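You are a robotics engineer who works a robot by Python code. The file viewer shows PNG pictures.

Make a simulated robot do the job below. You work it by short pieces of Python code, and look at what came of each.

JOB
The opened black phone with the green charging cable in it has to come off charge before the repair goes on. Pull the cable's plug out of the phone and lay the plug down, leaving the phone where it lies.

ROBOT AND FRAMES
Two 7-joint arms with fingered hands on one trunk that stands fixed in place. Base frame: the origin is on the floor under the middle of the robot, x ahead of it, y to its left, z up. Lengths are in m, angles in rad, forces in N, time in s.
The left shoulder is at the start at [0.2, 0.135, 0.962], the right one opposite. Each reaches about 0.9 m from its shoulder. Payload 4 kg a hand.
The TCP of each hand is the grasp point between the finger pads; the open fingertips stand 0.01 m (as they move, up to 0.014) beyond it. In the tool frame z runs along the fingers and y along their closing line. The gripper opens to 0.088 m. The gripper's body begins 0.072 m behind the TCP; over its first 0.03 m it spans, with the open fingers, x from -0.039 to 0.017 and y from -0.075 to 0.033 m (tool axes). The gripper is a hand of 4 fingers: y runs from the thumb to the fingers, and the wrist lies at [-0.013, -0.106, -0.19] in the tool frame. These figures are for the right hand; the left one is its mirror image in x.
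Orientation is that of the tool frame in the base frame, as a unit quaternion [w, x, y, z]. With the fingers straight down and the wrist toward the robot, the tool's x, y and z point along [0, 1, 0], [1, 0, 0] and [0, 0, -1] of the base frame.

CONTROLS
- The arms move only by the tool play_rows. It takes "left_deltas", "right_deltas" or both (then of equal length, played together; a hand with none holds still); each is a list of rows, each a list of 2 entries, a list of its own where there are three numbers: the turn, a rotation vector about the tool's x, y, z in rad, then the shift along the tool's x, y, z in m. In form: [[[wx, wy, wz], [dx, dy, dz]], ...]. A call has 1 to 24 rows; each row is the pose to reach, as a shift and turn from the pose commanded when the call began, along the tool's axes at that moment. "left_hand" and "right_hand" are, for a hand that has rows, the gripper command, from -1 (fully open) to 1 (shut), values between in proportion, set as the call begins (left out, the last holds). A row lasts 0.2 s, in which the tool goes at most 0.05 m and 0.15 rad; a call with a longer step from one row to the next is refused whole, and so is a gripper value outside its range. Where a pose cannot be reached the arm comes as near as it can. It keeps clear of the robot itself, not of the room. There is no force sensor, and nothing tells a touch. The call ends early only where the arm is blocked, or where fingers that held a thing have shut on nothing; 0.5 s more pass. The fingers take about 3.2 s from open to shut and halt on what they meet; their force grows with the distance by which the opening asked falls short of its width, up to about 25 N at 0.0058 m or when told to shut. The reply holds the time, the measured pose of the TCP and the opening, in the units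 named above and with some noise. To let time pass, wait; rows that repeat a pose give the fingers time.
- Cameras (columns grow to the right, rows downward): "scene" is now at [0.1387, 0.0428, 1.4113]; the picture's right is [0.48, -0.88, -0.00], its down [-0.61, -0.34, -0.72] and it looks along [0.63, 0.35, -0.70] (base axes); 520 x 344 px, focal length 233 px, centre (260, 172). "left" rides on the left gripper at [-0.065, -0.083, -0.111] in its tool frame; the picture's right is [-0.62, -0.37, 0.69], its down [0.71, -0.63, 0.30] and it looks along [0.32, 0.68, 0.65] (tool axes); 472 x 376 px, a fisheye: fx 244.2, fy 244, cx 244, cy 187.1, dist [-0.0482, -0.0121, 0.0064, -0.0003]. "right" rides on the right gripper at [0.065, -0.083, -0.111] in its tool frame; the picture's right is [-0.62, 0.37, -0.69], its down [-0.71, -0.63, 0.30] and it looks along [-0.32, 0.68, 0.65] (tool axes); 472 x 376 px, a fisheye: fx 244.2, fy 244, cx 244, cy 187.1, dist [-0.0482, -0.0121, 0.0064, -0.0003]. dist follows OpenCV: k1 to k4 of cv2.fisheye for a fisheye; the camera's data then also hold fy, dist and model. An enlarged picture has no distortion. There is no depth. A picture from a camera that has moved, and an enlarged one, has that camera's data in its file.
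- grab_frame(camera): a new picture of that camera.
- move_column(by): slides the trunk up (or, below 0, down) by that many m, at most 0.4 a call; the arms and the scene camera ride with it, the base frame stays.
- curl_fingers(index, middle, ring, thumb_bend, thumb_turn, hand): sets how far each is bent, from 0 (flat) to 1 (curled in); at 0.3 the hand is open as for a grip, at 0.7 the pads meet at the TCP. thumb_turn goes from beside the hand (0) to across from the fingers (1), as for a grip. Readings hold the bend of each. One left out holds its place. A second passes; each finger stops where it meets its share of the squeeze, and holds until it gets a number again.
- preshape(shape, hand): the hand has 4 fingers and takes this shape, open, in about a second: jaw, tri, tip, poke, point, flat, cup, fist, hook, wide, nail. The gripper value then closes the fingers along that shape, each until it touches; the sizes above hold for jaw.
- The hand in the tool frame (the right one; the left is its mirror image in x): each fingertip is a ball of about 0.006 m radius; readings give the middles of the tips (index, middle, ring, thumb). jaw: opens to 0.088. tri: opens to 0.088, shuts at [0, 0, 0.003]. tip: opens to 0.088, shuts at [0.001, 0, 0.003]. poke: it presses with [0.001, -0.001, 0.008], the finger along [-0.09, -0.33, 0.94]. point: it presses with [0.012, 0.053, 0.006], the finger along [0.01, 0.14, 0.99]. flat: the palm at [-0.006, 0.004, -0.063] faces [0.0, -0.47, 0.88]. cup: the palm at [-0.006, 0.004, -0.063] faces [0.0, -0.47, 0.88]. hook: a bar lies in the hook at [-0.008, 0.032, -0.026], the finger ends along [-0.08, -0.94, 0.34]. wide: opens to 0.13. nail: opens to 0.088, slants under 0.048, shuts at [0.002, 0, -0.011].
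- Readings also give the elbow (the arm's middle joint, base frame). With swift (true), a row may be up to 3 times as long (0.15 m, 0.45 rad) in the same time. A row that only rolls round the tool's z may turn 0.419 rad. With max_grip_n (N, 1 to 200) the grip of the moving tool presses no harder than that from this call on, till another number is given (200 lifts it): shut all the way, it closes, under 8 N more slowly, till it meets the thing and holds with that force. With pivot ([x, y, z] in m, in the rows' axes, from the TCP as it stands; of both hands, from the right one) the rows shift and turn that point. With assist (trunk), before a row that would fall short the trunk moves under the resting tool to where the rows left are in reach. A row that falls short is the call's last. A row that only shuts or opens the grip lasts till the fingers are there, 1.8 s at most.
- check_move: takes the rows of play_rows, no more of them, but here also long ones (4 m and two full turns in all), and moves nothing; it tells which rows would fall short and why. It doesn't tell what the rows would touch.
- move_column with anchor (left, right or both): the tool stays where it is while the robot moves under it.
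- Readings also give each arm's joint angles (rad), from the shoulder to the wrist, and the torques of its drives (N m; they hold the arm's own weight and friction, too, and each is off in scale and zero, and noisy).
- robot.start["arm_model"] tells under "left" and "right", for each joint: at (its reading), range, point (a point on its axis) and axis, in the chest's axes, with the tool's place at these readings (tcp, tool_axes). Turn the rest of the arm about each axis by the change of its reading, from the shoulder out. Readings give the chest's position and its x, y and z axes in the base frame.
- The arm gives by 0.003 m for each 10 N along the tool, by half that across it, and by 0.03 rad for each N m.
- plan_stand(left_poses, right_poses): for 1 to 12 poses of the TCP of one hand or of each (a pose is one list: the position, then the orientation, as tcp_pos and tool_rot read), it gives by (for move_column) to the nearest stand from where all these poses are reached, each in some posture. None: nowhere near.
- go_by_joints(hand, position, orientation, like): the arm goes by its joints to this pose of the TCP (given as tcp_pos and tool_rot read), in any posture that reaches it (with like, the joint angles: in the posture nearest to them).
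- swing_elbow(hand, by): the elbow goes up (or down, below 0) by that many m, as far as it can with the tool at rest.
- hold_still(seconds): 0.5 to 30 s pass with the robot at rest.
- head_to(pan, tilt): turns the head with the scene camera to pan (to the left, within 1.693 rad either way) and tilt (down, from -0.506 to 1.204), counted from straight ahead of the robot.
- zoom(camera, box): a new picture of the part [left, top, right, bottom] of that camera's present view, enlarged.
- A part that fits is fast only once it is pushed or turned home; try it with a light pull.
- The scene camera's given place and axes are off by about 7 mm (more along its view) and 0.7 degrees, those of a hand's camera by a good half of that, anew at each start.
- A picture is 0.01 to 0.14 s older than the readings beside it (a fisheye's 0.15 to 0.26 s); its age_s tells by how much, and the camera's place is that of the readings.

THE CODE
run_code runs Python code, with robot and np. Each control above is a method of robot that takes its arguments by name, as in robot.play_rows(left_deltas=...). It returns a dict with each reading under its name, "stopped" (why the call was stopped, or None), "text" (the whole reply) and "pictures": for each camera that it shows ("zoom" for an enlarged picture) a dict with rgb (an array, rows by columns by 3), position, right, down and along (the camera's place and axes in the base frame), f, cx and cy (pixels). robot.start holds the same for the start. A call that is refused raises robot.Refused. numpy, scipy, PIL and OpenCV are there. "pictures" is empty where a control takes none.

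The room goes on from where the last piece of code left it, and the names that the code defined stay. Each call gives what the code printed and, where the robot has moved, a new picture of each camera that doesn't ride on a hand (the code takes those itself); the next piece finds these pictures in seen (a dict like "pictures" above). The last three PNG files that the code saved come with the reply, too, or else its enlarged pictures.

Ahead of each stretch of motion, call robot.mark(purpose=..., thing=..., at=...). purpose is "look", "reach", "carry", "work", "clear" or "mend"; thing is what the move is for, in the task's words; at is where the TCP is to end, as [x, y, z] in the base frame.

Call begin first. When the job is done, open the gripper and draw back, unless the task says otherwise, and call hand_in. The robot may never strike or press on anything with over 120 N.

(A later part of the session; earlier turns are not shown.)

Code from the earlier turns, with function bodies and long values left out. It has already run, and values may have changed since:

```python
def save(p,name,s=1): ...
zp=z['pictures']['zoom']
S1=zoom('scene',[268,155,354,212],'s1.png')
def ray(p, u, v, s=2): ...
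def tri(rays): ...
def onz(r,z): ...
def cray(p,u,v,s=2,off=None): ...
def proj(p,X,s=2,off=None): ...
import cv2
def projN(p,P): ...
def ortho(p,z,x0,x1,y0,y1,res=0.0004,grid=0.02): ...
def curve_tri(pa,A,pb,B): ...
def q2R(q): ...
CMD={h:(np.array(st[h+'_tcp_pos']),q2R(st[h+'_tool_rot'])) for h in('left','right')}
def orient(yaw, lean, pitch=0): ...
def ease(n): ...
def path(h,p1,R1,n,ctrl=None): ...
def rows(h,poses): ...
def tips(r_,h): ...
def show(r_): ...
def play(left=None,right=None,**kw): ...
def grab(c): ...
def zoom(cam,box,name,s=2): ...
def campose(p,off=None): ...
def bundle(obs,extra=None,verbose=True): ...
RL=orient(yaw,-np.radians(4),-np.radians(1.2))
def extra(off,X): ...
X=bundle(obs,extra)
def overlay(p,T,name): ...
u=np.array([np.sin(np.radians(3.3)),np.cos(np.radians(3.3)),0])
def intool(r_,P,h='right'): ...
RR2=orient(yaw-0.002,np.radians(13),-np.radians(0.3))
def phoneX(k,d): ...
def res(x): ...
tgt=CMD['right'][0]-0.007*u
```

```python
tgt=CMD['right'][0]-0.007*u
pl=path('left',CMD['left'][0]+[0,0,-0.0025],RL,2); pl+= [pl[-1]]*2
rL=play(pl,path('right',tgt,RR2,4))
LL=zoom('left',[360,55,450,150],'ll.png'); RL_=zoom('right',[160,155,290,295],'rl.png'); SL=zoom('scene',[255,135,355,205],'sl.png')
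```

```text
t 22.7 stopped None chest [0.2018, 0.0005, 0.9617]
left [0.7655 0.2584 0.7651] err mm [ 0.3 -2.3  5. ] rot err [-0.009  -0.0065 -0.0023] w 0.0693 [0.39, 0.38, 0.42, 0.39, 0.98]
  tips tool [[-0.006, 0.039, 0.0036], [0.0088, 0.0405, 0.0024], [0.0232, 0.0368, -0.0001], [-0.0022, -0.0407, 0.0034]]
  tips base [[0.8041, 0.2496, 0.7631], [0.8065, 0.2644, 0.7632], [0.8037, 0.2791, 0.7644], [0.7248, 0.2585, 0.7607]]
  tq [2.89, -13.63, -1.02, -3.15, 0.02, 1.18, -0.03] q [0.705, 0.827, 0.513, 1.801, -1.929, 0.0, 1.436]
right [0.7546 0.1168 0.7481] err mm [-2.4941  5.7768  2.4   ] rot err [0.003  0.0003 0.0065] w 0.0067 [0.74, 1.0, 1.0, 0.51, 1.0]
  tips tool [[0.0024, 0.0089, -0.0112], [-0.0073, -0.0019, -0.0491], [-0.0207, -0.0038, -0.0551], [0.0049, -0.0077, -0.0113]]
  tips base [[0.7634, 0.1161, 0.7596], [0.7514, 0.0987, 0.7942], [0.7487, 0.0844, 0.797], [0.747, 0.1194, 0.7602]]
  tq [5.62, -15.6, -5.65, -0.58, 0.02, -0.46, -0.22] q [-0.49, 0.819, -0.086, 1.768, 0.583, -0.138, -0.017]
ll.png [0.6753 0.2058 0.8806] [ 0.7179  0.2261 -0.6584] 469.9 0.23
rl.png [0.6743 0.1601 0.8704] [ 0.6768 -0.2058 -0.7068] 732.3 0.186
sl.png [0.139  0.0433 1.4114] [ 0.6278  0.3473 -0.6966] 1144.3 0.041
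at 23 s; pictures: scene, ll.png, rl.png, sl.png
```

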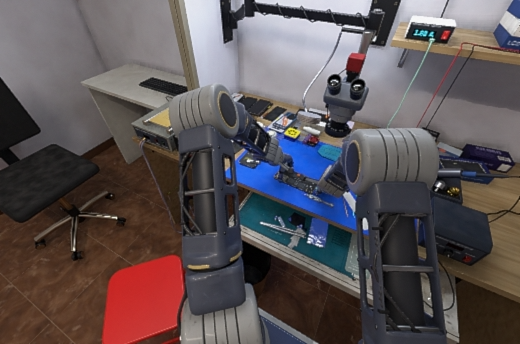

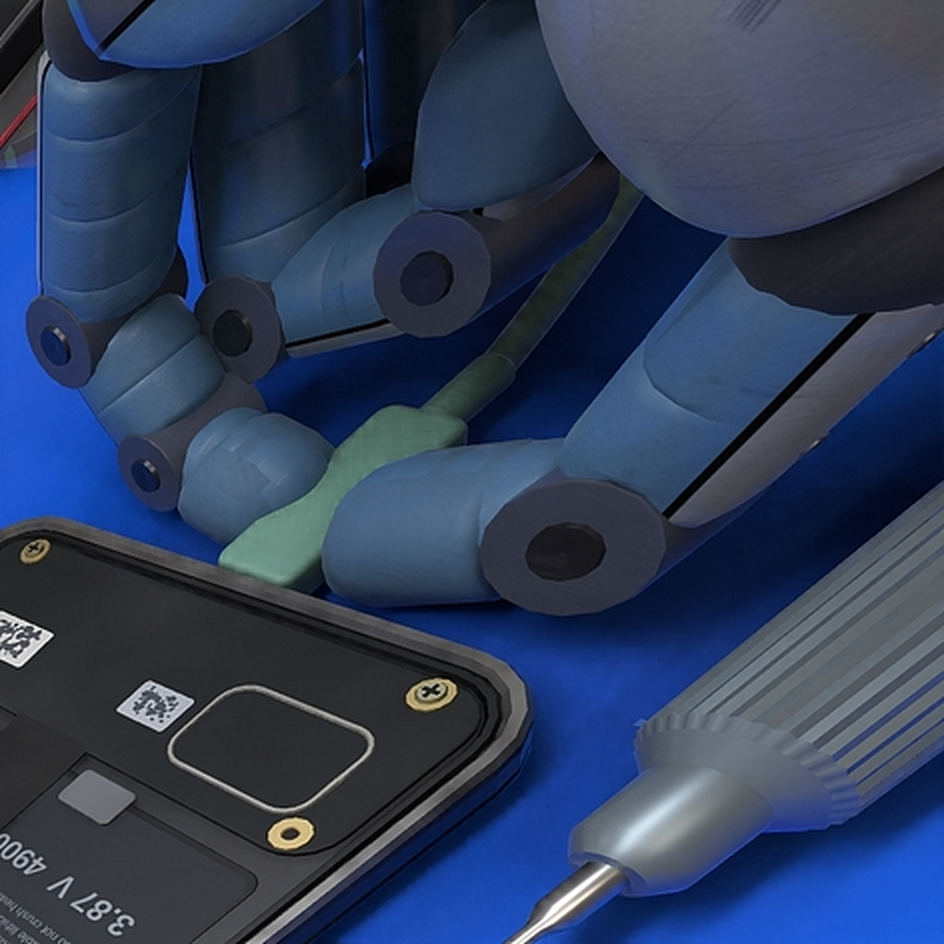

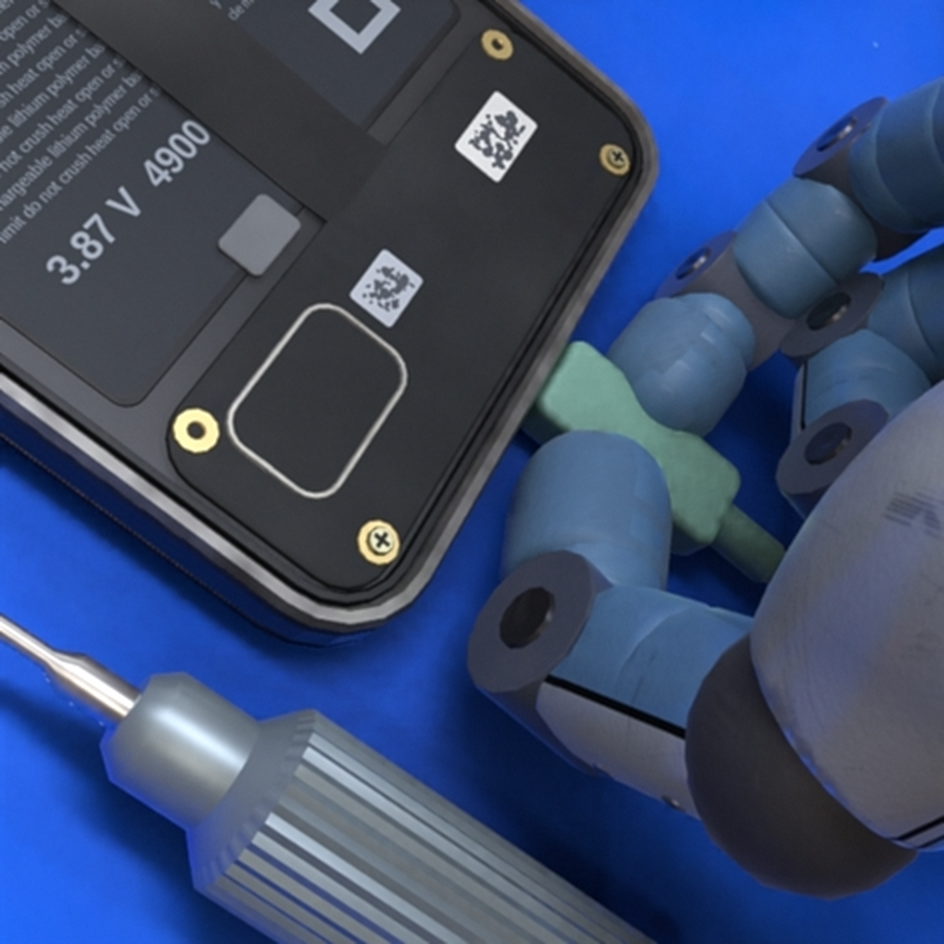

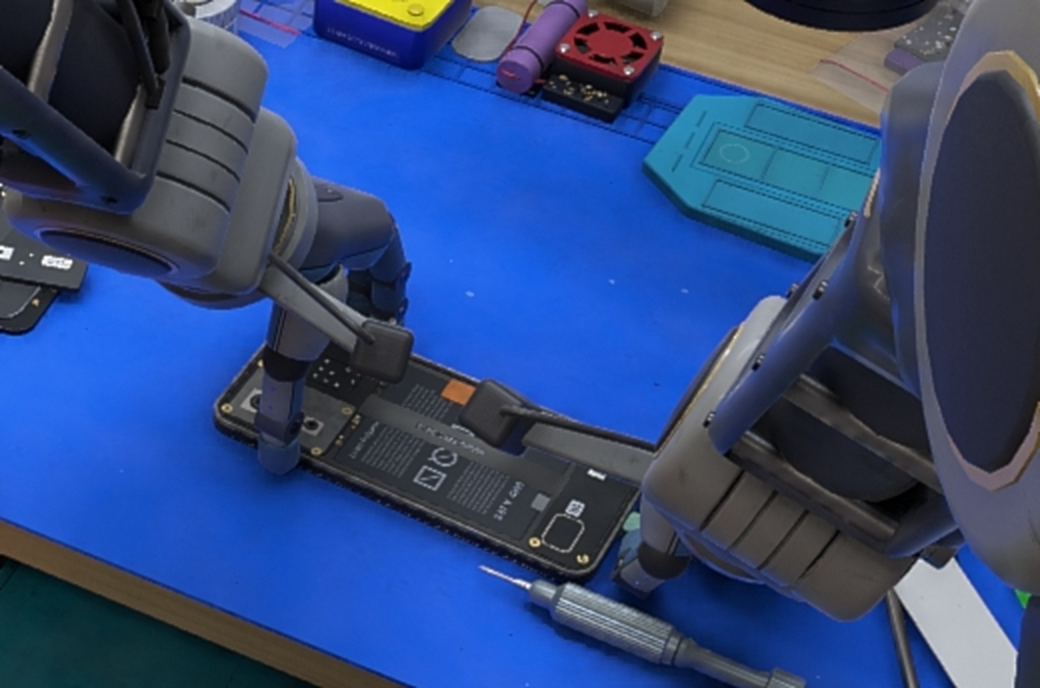

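```python
tgt=CMD['right'][0]-0.008*u+[0.0008,0,0]
rM=play(None,path('right',tgt,RR2,3),max_grip_n=25)
LM=zoom('left',[360,55,450,150],'lm.png'); RM=zoom('right',[160,155,290,295],'rm.png'); SM=zoom('scene',[255,135,355,205],'sm.png')
```

```text
t 23.8 stopped None chest [0.2018, 0.0002, 0.9617]
left [0.7655 0.2588 0.765 ] err mm [ 0.3 -1.9  4.9] rot err [-0.0004 -0.0069 -0.0064] w 0.0707 [0.39, 0.37, 0.42, 0.38, 0.98]
  tips tool [[-0.0043, 0.0398, 0.0025], [0.0098, 0.0417, 0.0046], [0.0232, 0.0368, -0.0001], [-0.0017, -0.0421, 0.0028]]
  tips base [[0.8049, 0.2516, 0.7639], [0.8079, 0.2654, 0.7609], [0.8038, 0.2794, 0.7645], [0.7235, 0.2598, 0.7612]]
  tq [2.22, -12.84, -0.04, -2.49, -0.05, 0.86, -0.05] q [0.71, 0.831, 0.522, 1.801, -1.934, 0.01, 1.431]
right [0.7547 0.1043 0.7477] err mm [-2.7336  1.2635  2.    ] rot err [ 0.0001  0.0012 -0.0005] w 0.0056 [0.74, 1.0, 1.0, 0.51, 1.0]
  tips tool [[0.0024, 0.0089, -0.0112], [-0.0073, -0.0019, -0.0491], [-0.0207, -0.0038, -0.0551], [0.0031, -0.0085, -0.0124]]
  tips base [[0.7635, 0.1035, 0.7592], [0.7514, 0.0863, 0.7939], [0.7486, 0.0721, 0.7967], [0.7462, 0.1051, 0.7604]]
  tq [0.56, -16.22, -0.91, -3.53, -0.04, -0.44, -0.04] q [-0.449, 0.808, -0.059, 1.789, 0.559, -0.152, -0.019]
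lm.png [0.675  0.2057 0.879 ] [ 0.7206  0.2295 -0.6543] 469.9 0.208
rm.png [0.6753 0.1478 0.8695] [ 0.6759 -0.2089 -0.7068] 732.3 0.187
sm.png [0.1389 0.043  1.4114] [ 0.6279  0.3474 -0.6964] 1144.3 0.033
at 26 s; pictures: scene, lm.png, rm.png, sm.png
```

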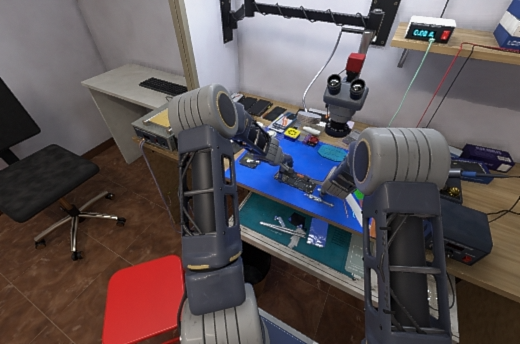

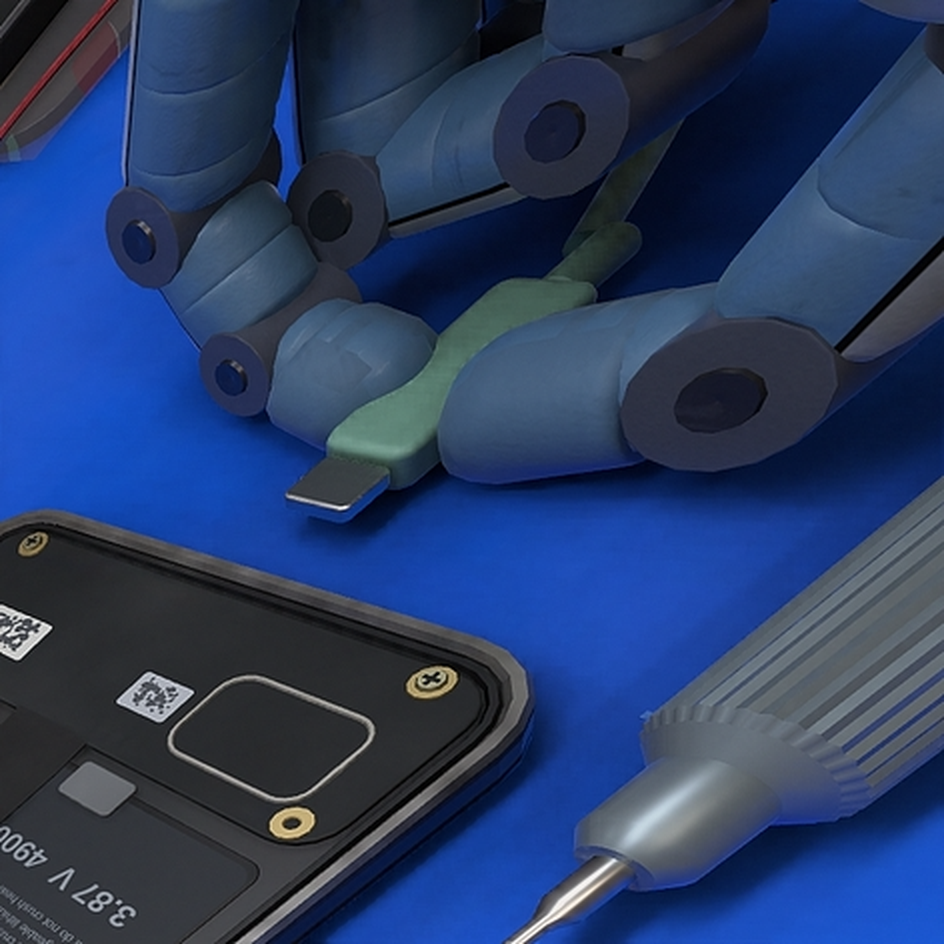

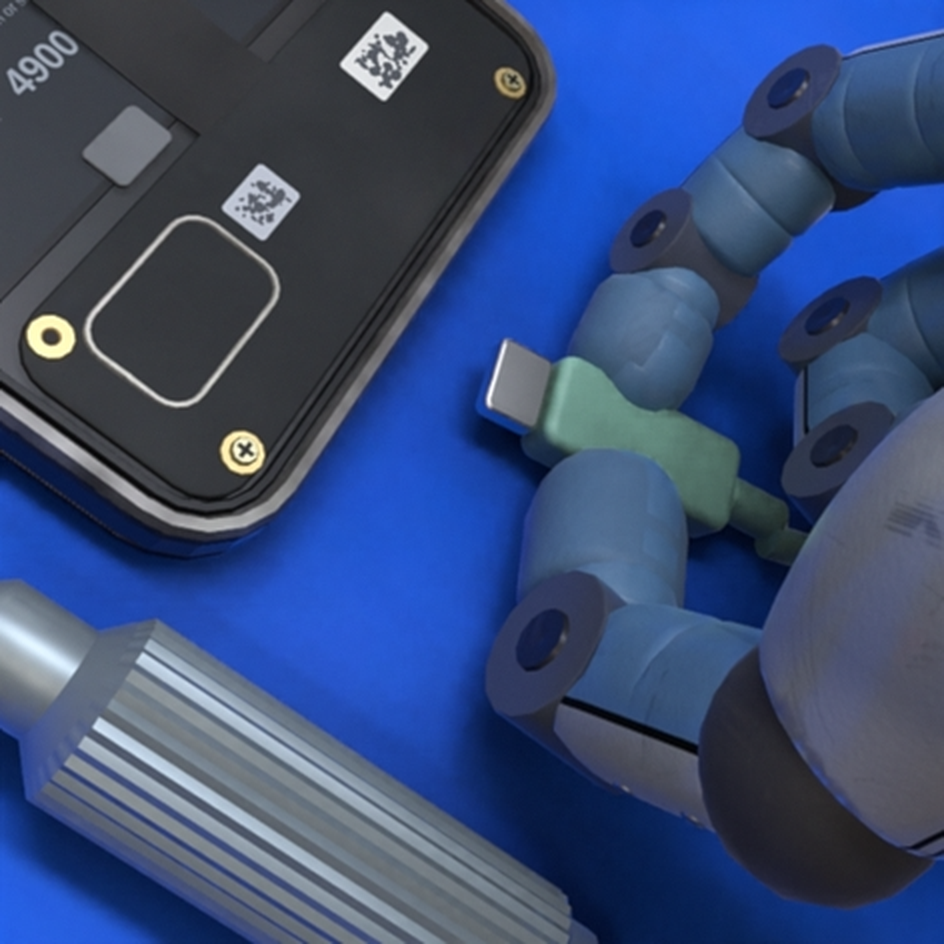

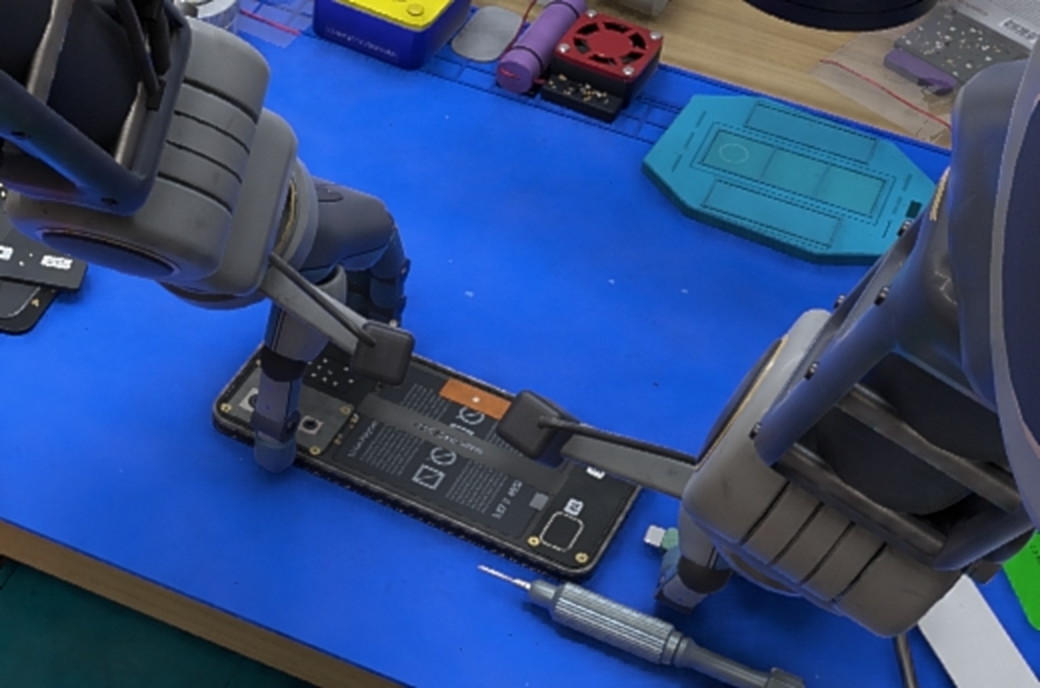

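```python
LN=grab('left'); RN=grab('right'); save(RN,'r.png',2)
LN1=zoom('left',[330,10,465,150],'ln.png')
SN=zoom('scene',[270,10,470,220],'sn.png')
for k,uv in {'br_near':(582,557),'b2_near':(534,541),'top_near':(226,408),'m_near':(315,450),'sd_tip':(479,567)}.items():
    SM['shot']='SA'; print(k,(onz(cray(SM,*uv),X[k][2])-X[k])*1000)
g=robot.grab_frame(camera='scene'); print(g.keys())
```

```text
ln.png [0.6751 0.2055 0.8789] [ 0.7203  0.2307 -0.6541] 238.0 0.222
sn.png [0.1389 0.043  1.4114] [ 0.6279  0.3474 -0.6964] 381.4 0.033
br_near [-1.5304 -5.9786  0.    ]
b2_near [-1.6365 -5.9884  0.    ]
top_near [-2.0364 -6.2277  0.    ]
m_near [-1.6432 -5.7963  0.    ]
sd_tip [-0.2089 -0.2748  0.    ]
dict_keys(['stopped', 'text', 'taken', 'pictures'])
at 26 s; pictures: r.png, ln.png, sn.png
```

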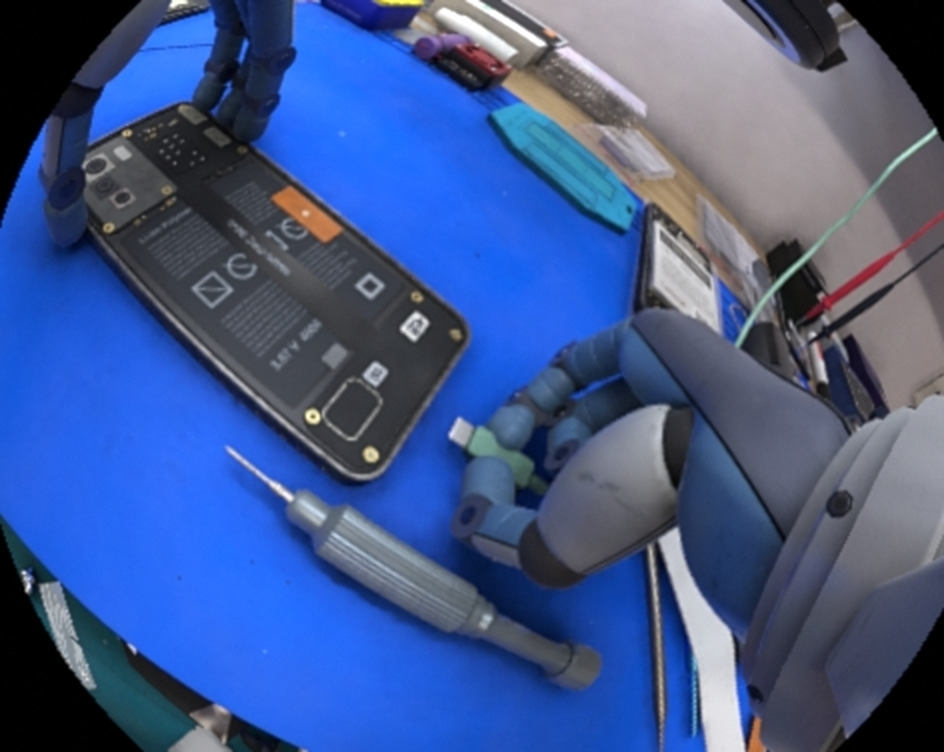

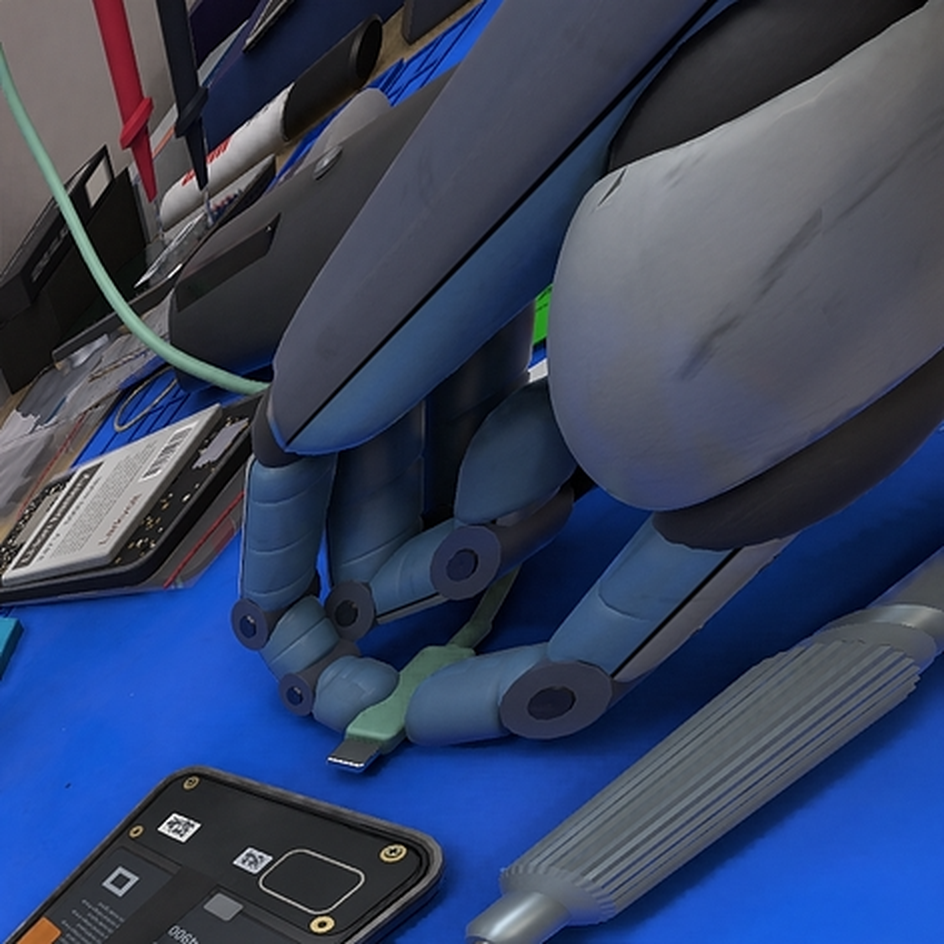

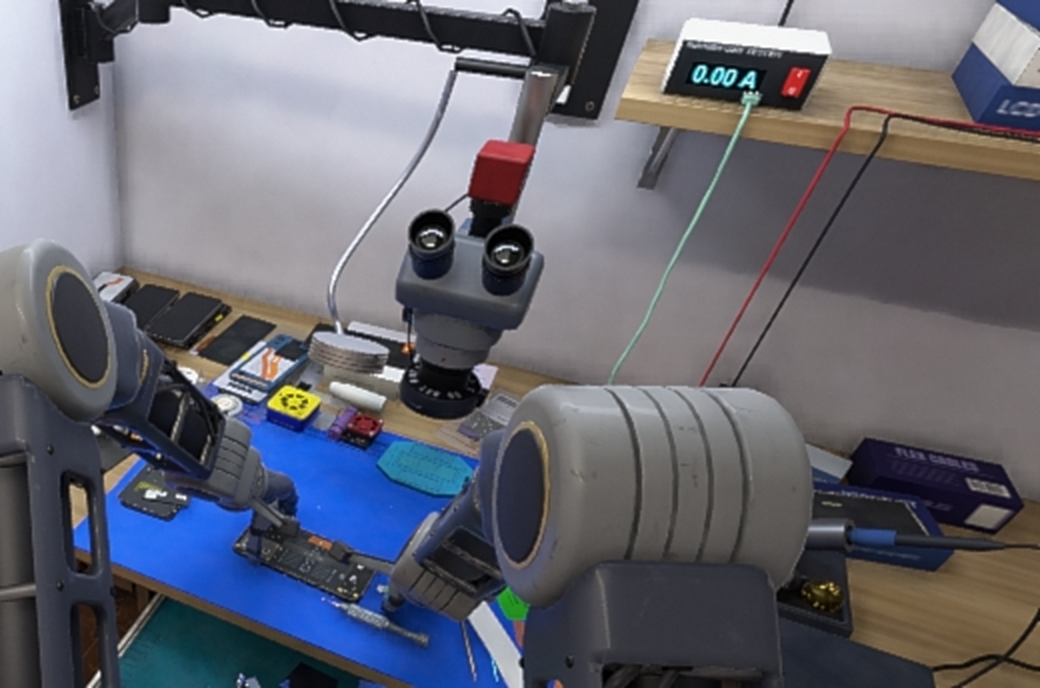

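```python
p0=CMD['right'][0]; tgt=p0+[0.014,-0.017,0.0005]
robot.mark(purpose='carry',thing="the cable's plug (lay it on the mat)",at=(tgt+[-0.001,0,0.001]).tolist())
pr=path('right',tgt,RR2,5,ctrl=(p0+tgt)/2+[0,0,0.011])
pl=path('left',CMD['left'][0]+[0.001,0.0035,0.0028],RL,5)
rO=play(pl,pr,max_grip_n=12)
LO=zoom('left',[350,35,450,150],'lo.png'); RO=zoom('right',[140,135,300,295],'ro.png'); SO=zoom('scene',[255,135,355,205],'so.png')
```

```text
t 27.0 stopped None chest [0.2018, 0.0003, 0.9617]
left [0.7658 0.2626 0.7676] err mm [-0.4 -1.6  4.7] rot err [-0.0003 -0.0012 -0.0052] w 0.0674 [0.4, 0.38, 0.43, 0.39, 0.99]
  tips tool [[-0.0049, 0.0381, 0.0023], [0.0089, 0.0413, 0.0025], [0.0232, 0.0368, -0.0001], [-0.0005, -0.0396, 0.0027]]
  tips base [[0.8035, 0.255, 0.7665], [0.8076, 0.2685, 0.7654], [0.8041, 0.2832, 0.7669], [0.7263, 0.2646, 0.7641]]
  tq [1.23, -15.31, 0.55, -4.31, 0.05, 0.41, -0.01] q [0.668, 0.81, 0.452, 1.792, -1.92, -0.038, 1.445]
right [0.7702 0.0857 0.7472] err mm [-1.2336 -0.3365  1.    ] rot err [ 0.0002 -0.0018  0.0005] w 0.0064 [0.74, 1.0, 1.0, 0.5, 1.0]
  tips tool [[0.0031, 0.01, -0.0093], [-0.0073, -0.0019, -0.0491], [-0.0207, -0.0038, -0.0551], [0.0028, -0.0087, -0.0117]]
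  tips base [[0.7802, 0.086, 0.757], [0.7668, 0.0677, 0.7934], [0.764, 0.0535, 0.7962], [0.7614, 0.0863, 0.7592]]
  tq [0.53, -15.74, -0.74, -3.34, -0.06, -0.39, 0.0] q [-0.38, 0.819, -0.03, 1.761, 0.52, -0.136, -0.031]
lo.png [0.6752 0.2104 0.8815] [ 0.7153  0.2313 -0.6594] 238.5 0.217
ro.png [0.6884 0.1309 0.8713] [ 0.6755 -0.2095 -0.7069] 623.7 0.172
so.png [0.139  0.043  1.4114] [ 0.6278  0.3474 -0.6965] 1144.3 0.027
at 27 s; pictures: scene, lo.png, ro.png, so.png
```

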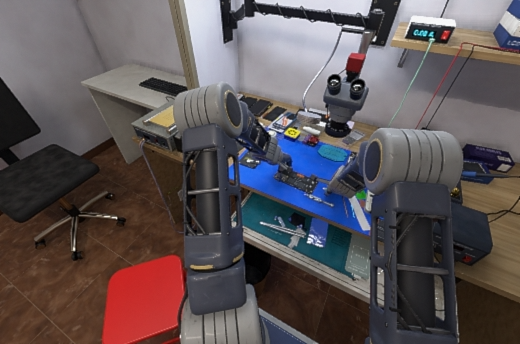

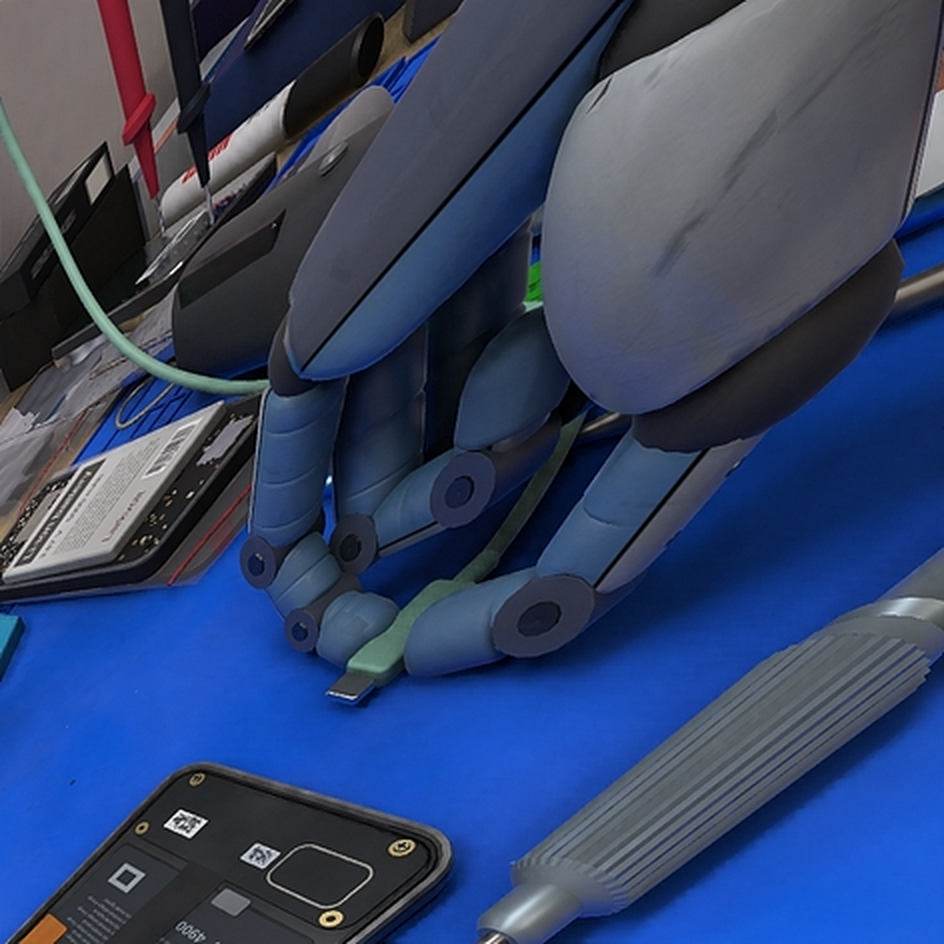

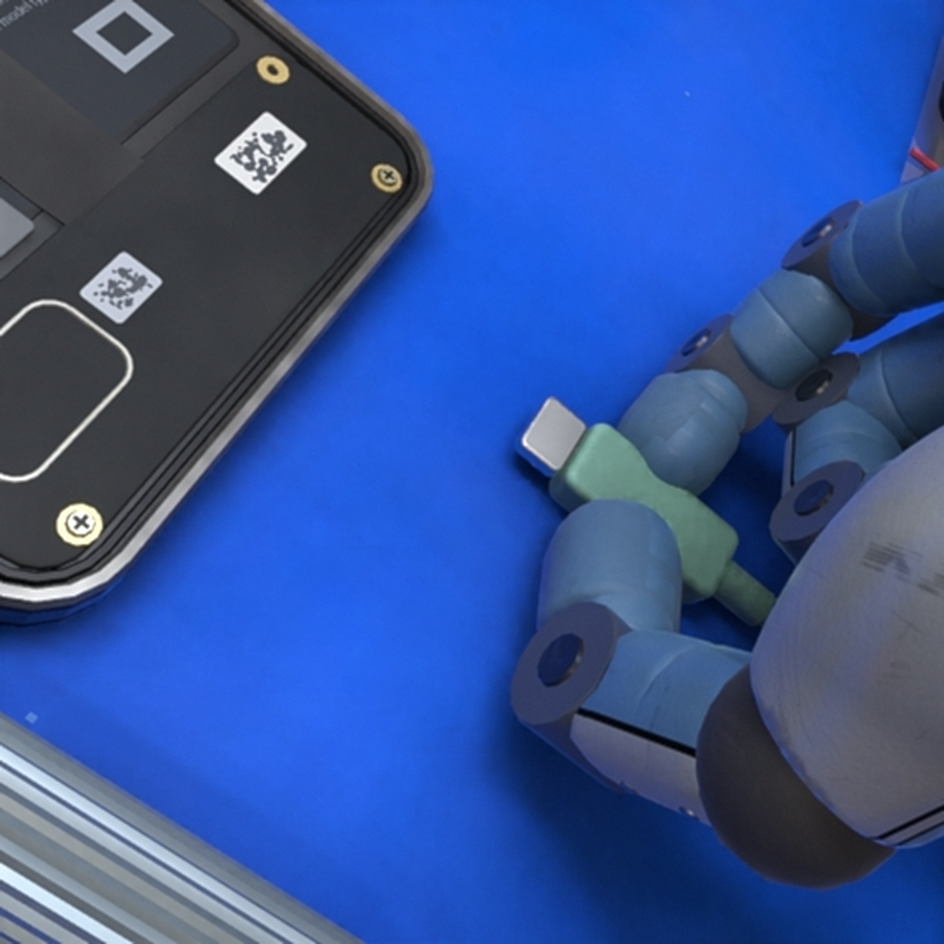

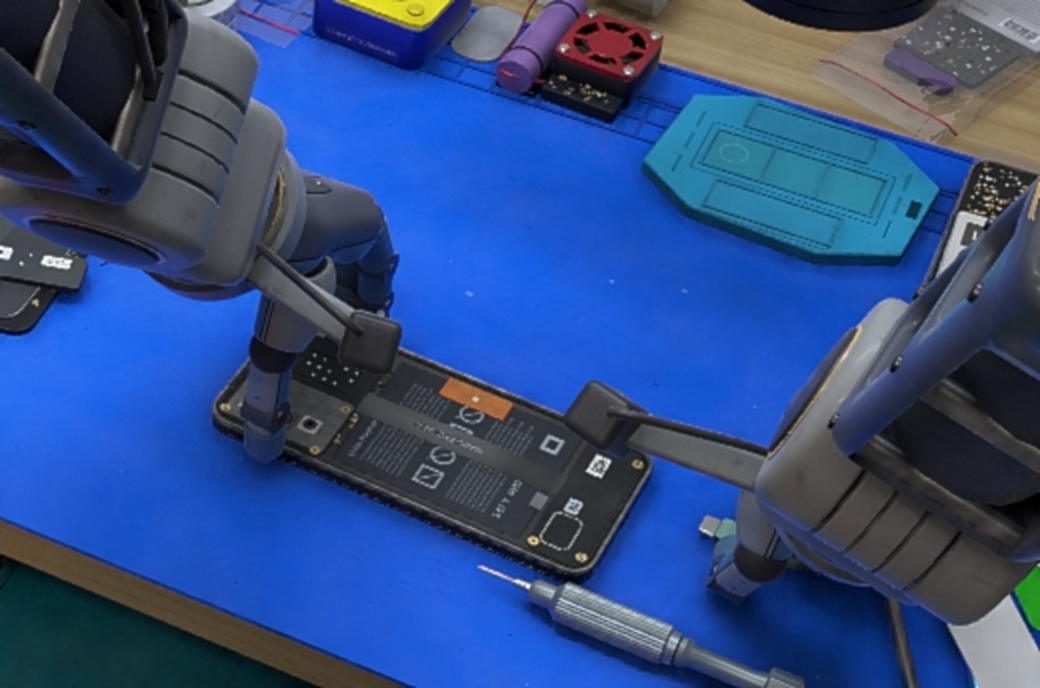

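```python
robot.mark(purpose='clear',thing="the plug and the phone",at=[0.66,-0.03,0.89])
rP=play([CMD['left']],[CMD['right']],left_hand=-1,right_hand=0.36)
LP=zoom('left',[355,45,440,140],'lp.png'); RP=zoom('right',[140,135,300,295],'rp.png'); SP=zoom('scene',[255,135,355,205],'sp.png')
```

```text
t 28.7 stopped None chest [0.2021, 0.0004, 0.9616]
left [0.7651 0.2643 0.7668] err mm [-1.1  0.1  3.9] rot err [ 0.0012  0.0003 -0.001 ] w 0.0844 [0.3, 0.3, 0.3, 0.06, 0.97]
  tips tool [[-0.0057, 0.0498, 0.0021], [0.0093, 0.0498, 0.0042], [0.0232, 0.0505, 0.0003], [0.0001, -0.0499, 0.0011]]
  tips base [[0.8145, 0.2553, 0.7661], [0.8155, 0.2701, 0.763], [0.817, 0.2842, 0.7659], [0.7153, 0.2675, 0.7647]]
  tq [0.77, -17.24, 2.61, -3.56, 0.09, -0.22, 0.08] q [0.672, 0.815, 0.456, 1.791, -1.92, -0.033, 1.442]
right [0.77   0.0859 0.747 ] err mm [-1.4336 -0.1365  0.8   ] rot err [ 0.0001  0.0012 -0.0005] w 0.0264 [0.72, 0.94, 0.96, 0.5, 1.0]
  tips tool [[0.0022, 0.0157, -0.0114], [-0.007, -0.0026, -0.0411], [-0.021, -0.0054, -0.0482], [0.0021, -0.0151, -0.0128]]
  tips base [[0.7856, 0.0845, 0.7587], [0.7662, 0.07, 0.7855], [0.7624, 0.055, 0.7892], [0.7548, 0.086, 0.7599]]
  tq [0.12, -16.88, 0.01, -4.01, -0.05, -0.5, 0.05] q [-0.38, 0.82, -0.03, 1.763, 0.518, -0.136, -0.031]
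lp.png [0.6768 0.2115 0.8799] [ 0.7144  0.2334 -0.6597] 510.0 0.218
rp.png [0.6895 0.1297 0.8706] [ 0.6742 -0.2114 -0.7077] 623.7 0.173
sp.png [0.1394 0.0431 1.4112] [ 0.6277  0.3473 -0.6967] 1144.3 0.029
at 29 s; pictures: scene, lp.png, rp.png, sp.png
```

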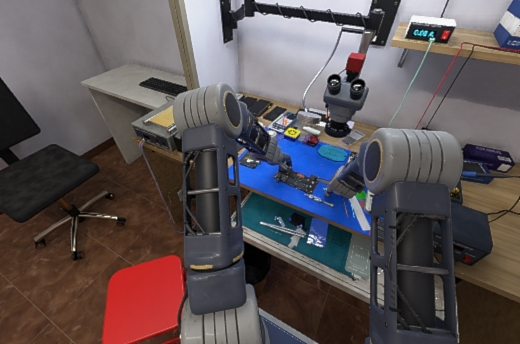

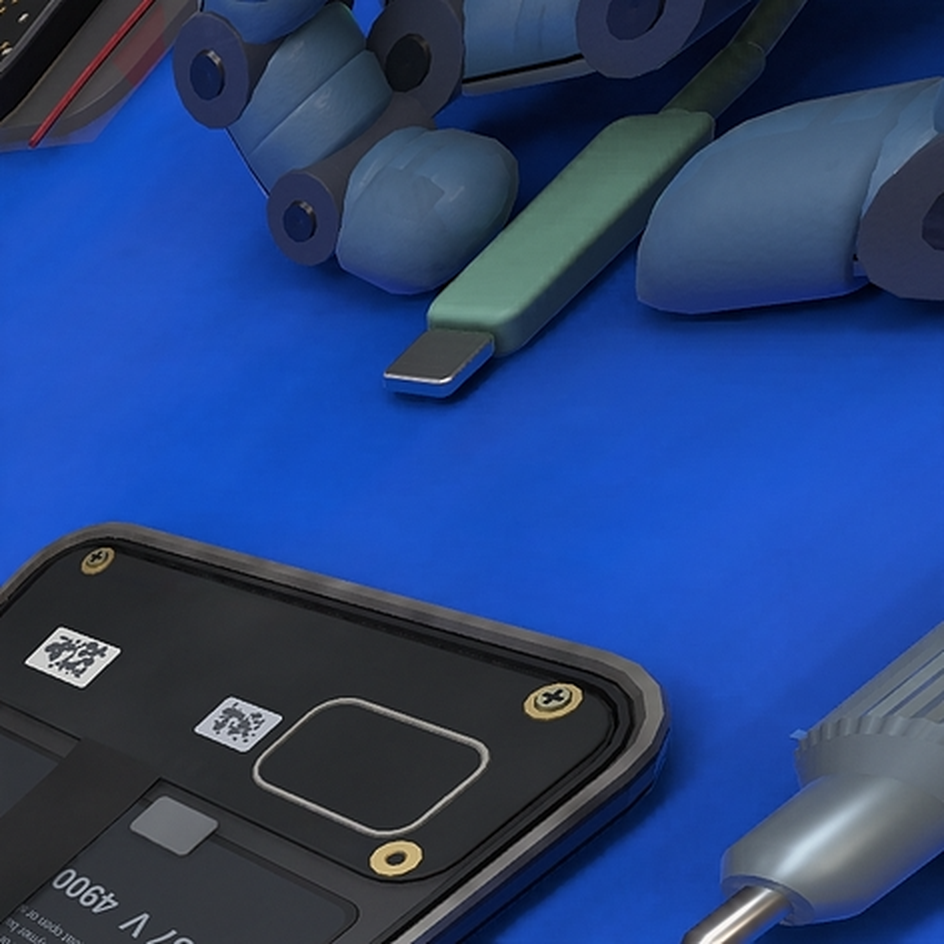

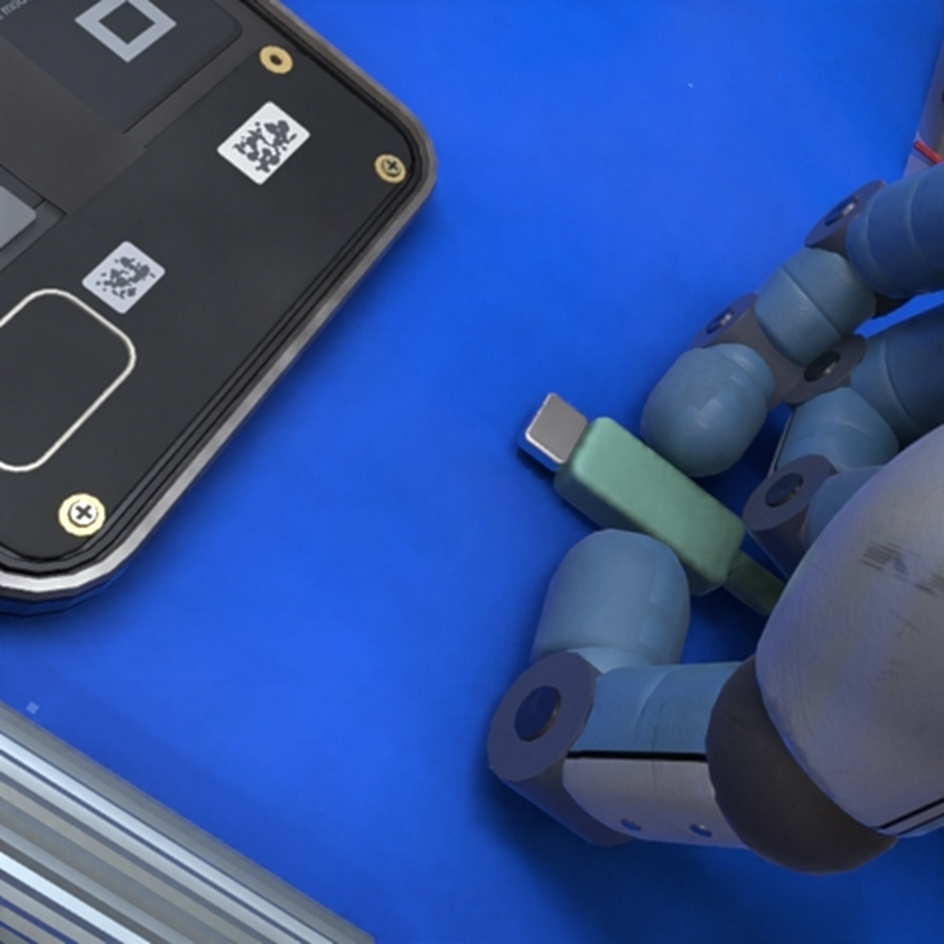

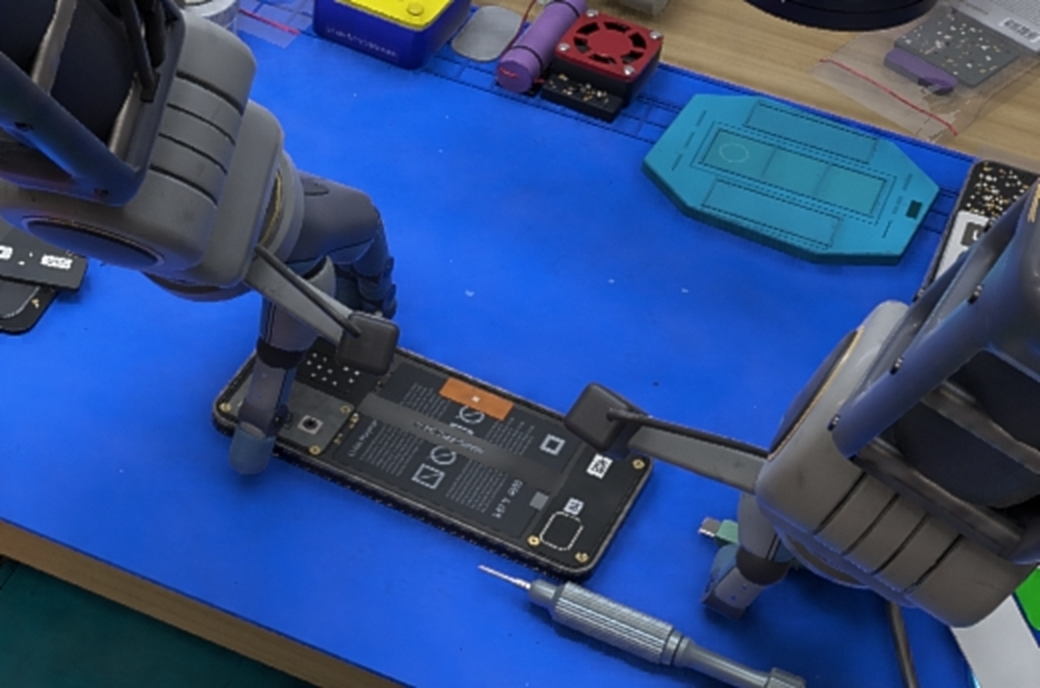

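```python
robot.mark(purpose='clear',thing="the plug and the phone",at=[0.64,-0.07,0.91])
pr=path('right',[0.64,-0.07,0.91],RR2,11,ctrl=CMD['right'][0]+[0,0,0.14])
pl=path('left',[0.64,0.32,0.90],RL,11,ctrl=CMD['left'][0]+[0,0,0.11])
print(np.linalg.norm(np.diff([CMD['right'][0]]+[p for p,_ in pr],axis=0),axis=1))
c=robot.check_move(left_deltas=rows('left',pl),right_deltas=rows('right',pr)); print(c['text'])
if c['text'].startswith('every row'):
    rQ=play(pl,pr,right_hand=-1)
    SQ=zoom('scene',[230,110,440,260],'sq.png'); SQ1=zoom('scene',[268,155,354,212],'sq1.png'); RQ=grab('right'); save(RQ,'rq.png',2)
```

```text
[0.0056 0.0159 0.0239 0.0293 0.0335 0.0372 0.0399 0.0394 0.034  0.0232 0.0082]
every row is in reach
left fingertips at the last pose, as now bent (base frame): [[0.689, 0.312, 0.901], [0.69, 0.326, 0.898], [0.692, 0.34, 0.901], [0.59, 0.323, 0.899]]
right fingertips at the last pose, as now bent (base frame): [[0.655, -0.072, 0.923], [0.635, -0.086, 0.949], [0.631, -0.101, 0.953], [0.624, -0.07, 0.924]]
t 31.4 stopped None chest [0.2017, 0.0002, 0.9614]
left [0.6383 0.3197 0.9023] err mm [-1.7 -0.3  2.3] rot err [-0.0003 -0.0011 -0.0024] w 0.0844 [0.3, 0.3, 0.3, 0.06, 0.97]
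  tips tool [[-0.0057, 0.0498, 0.0021], [0.0093, 0.0498, 0.0042], [0.0232, 0.0505, 0.0003], [0.0001, -0.0499, 0.0011]]
  tips base [[0.6876, 0.3107, 0.9017], [0.6887, 0.3255, 0.8986], [0.6902, 0.3395, 0.9015], [0.5885, 0.3229, 0.9001]]
  tq [0.19, -11.66, -0.44, -4.84, 0.28, -0.05, 0.14] q [0.628, 0.311, 0.051, 2.063, -2.059, -0.475, 1.599]
right [ 0.6385 -0.0717  0.9114] err mm [-1.5 -1.7  1.4] rot err [0.0015 0.0022 0.0024] w 0.088 [0.3, 0.93, 0.95, 0.3, 0.97]
  tips tool [[0.0004, 0.0489, 0.0018], [-0.0067, -0.0029, -0.0401], [-0.0208, -0.0056, -0.0462], [-0.0001, -0.0508, 0.0012]]
  tips base [[0.6874, -0.0739, 0.9099], [0.6345, -0.0871, 0.9489], [0.6309, -0.102, 0.9517], [0.5878, -0.0684, 0.9101]]
  tq [0.24, -8.53, 0.83, -4.72, 0.02, -0.35, 0.01] q [0.457, 0.176, 0.55, 2.279, 0.517, 0.04, -0.318]
sq.png [0.1389 0.0429 1.4111] [ 0.6279  0.3475 -0.6964] 534.0 0.041
sq1.png [0.1389 0.0429 1.4111] [ 0.6279  0.3475 -0.6964] 1405.3 0.041
at 31 s; pictures: scene, sq.png, sq1.png, rq.png
```

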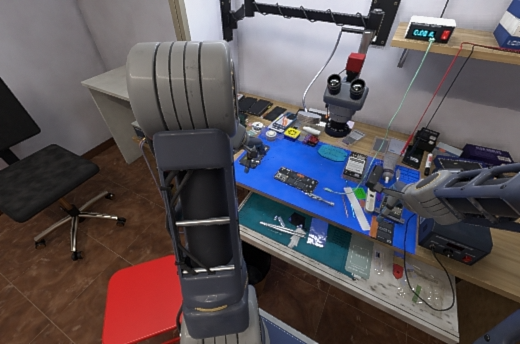

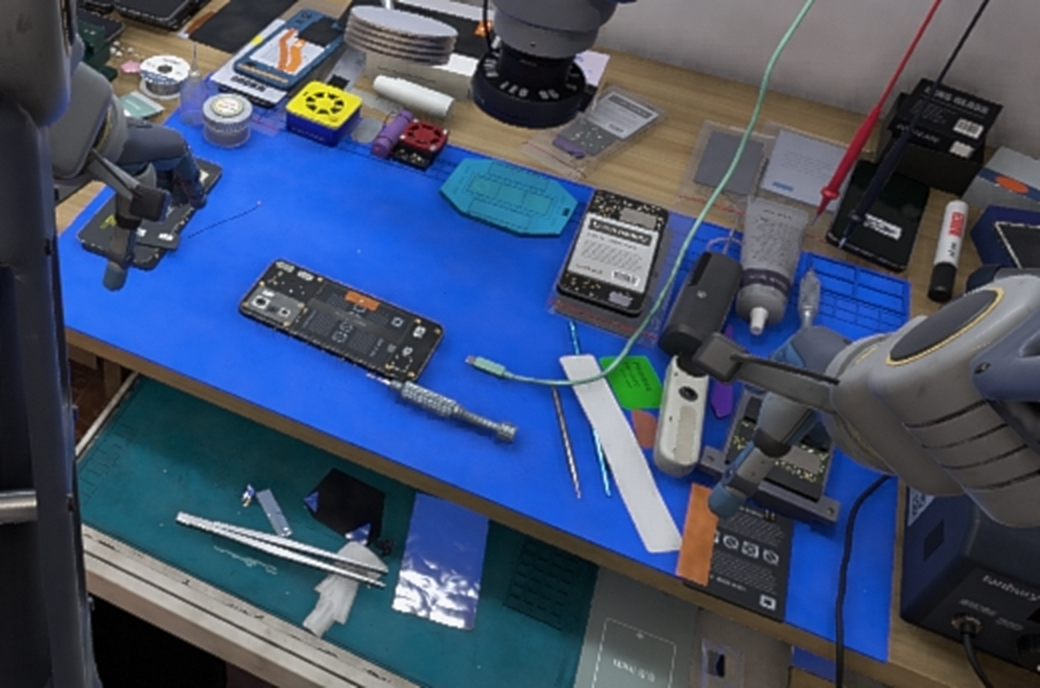

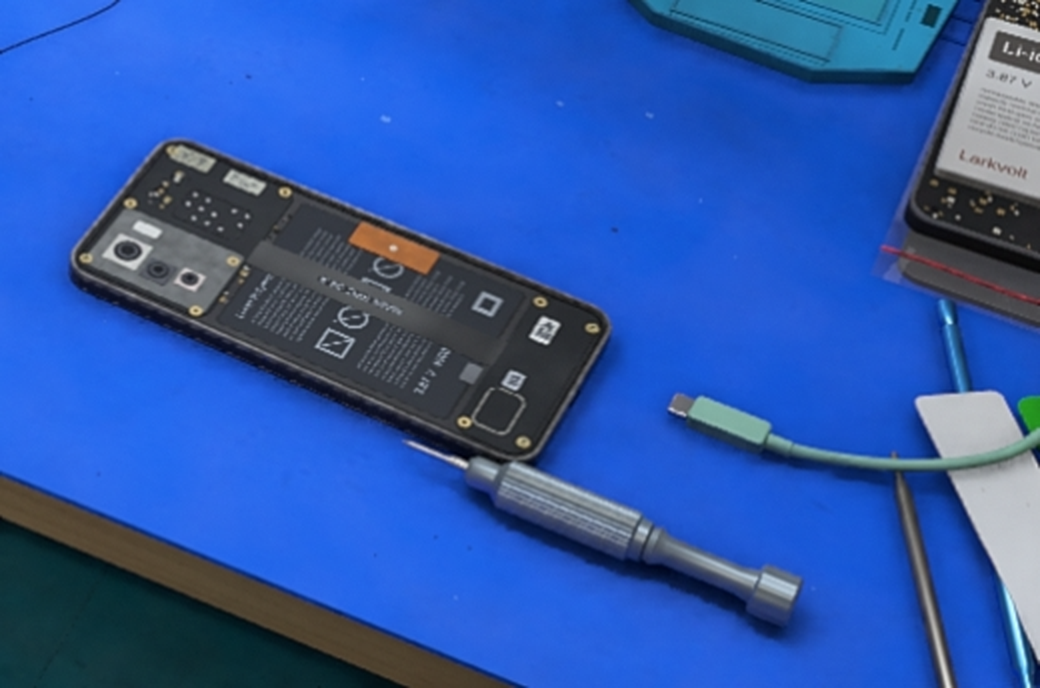

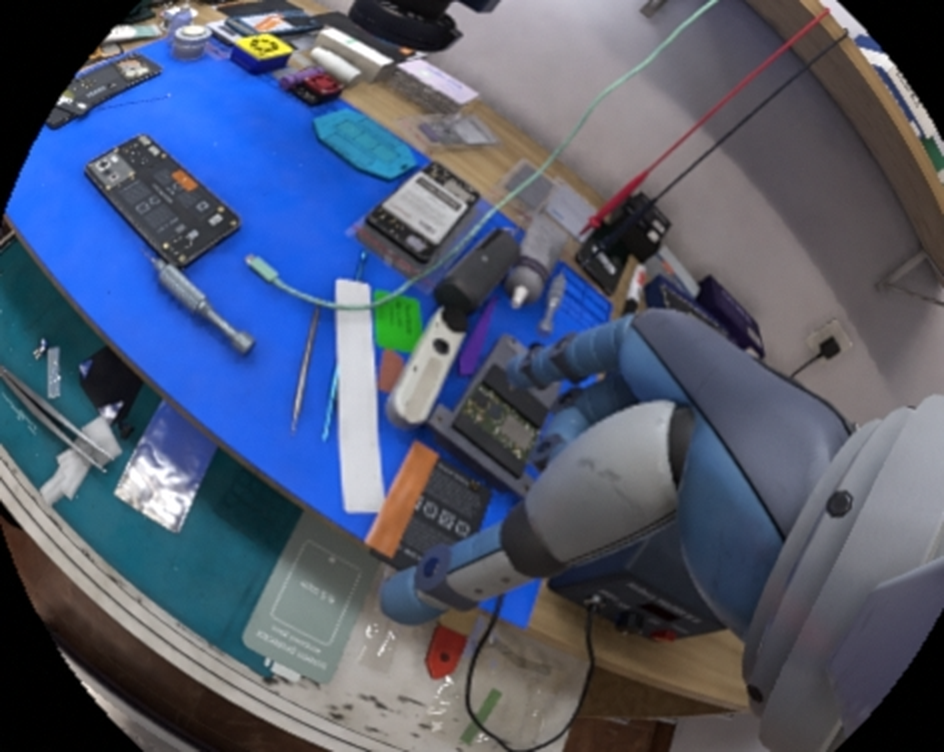

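```python
SQ2=zoom('scene',[268,155,354,212],'sq2.png'); SQ3=zoom('scene',[390,5,480,60],'sq3.png')
SQ1['shot']='S0'; SQ['shot']='S0'; zp['cam']='scene'; zp['shot']='S0'
for k,uv in {'br_near':(523,441),'br_far':(592,328),'top_near':(86,258),'sd_tip':(404,440)}.items(): print(k,(onz(cray(SQ1,*uv),X[k][2])-X[k])*1000)
print('sd end',(onz(cray(SQ1,776,595),0.764)-onz(cray(S1,768,609),0.764))*1000)
print('plug tip',onz(cray(SQ1,672,403),0.758),'port',onz(cray(SQ1,575,392),0.761))
a0,b0=onz(cray(zp,556,359),.76),onz(cray(zp,668,546),.757); a1,b1=onz(cray(SQ,577,356),.76),onz(cray(SQ,663,551),.757)
print('strip ends mm',(a1-a0)*1000,(b1-b0)*1000,np.degrees(np.arctan2(*(a1-b1)[1::-1])-np.arctan2(*(a0-b0)[1::-1])))
print(np.abs(cv2.GaussianBlur(SQ2['rgb'].astype(np.float32),(5,5),0)-cv2.GaussianBlur(SQ1['rgb'].astype(np.float32),(5,5),0)).max())
```

```text
sq2.png [0.1389 0.0429 1.4111] [ 0.6279  0.3475 -0.6964] 1405.3 0.041
sq3.png [0.1389 0.0429 1.4111] [ 0.6279  0.3475 -0.6964] 1345.4 0.041
br_near [-1.0762 -5.5432  0.    ]
br_far [-1.3822 -5.6135  0.    ]
top_near [-1.5651 -5.8002  0.    ]
sd_tip [6.2807 0.0707 0.    ]
sd end [ 5.9706 -0.5424  0.    ]
plug tip [0.7698 0.1041 0.758 ] port [0.757  0.1315 0.761 ]
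strip ends mm [ 11.3635 -14.1774   0.    ] [-5.8575  2.478   0.    ] -7.621516702768561
2.359375
at 31 s; pictures: sq2.png, sq3.png
```

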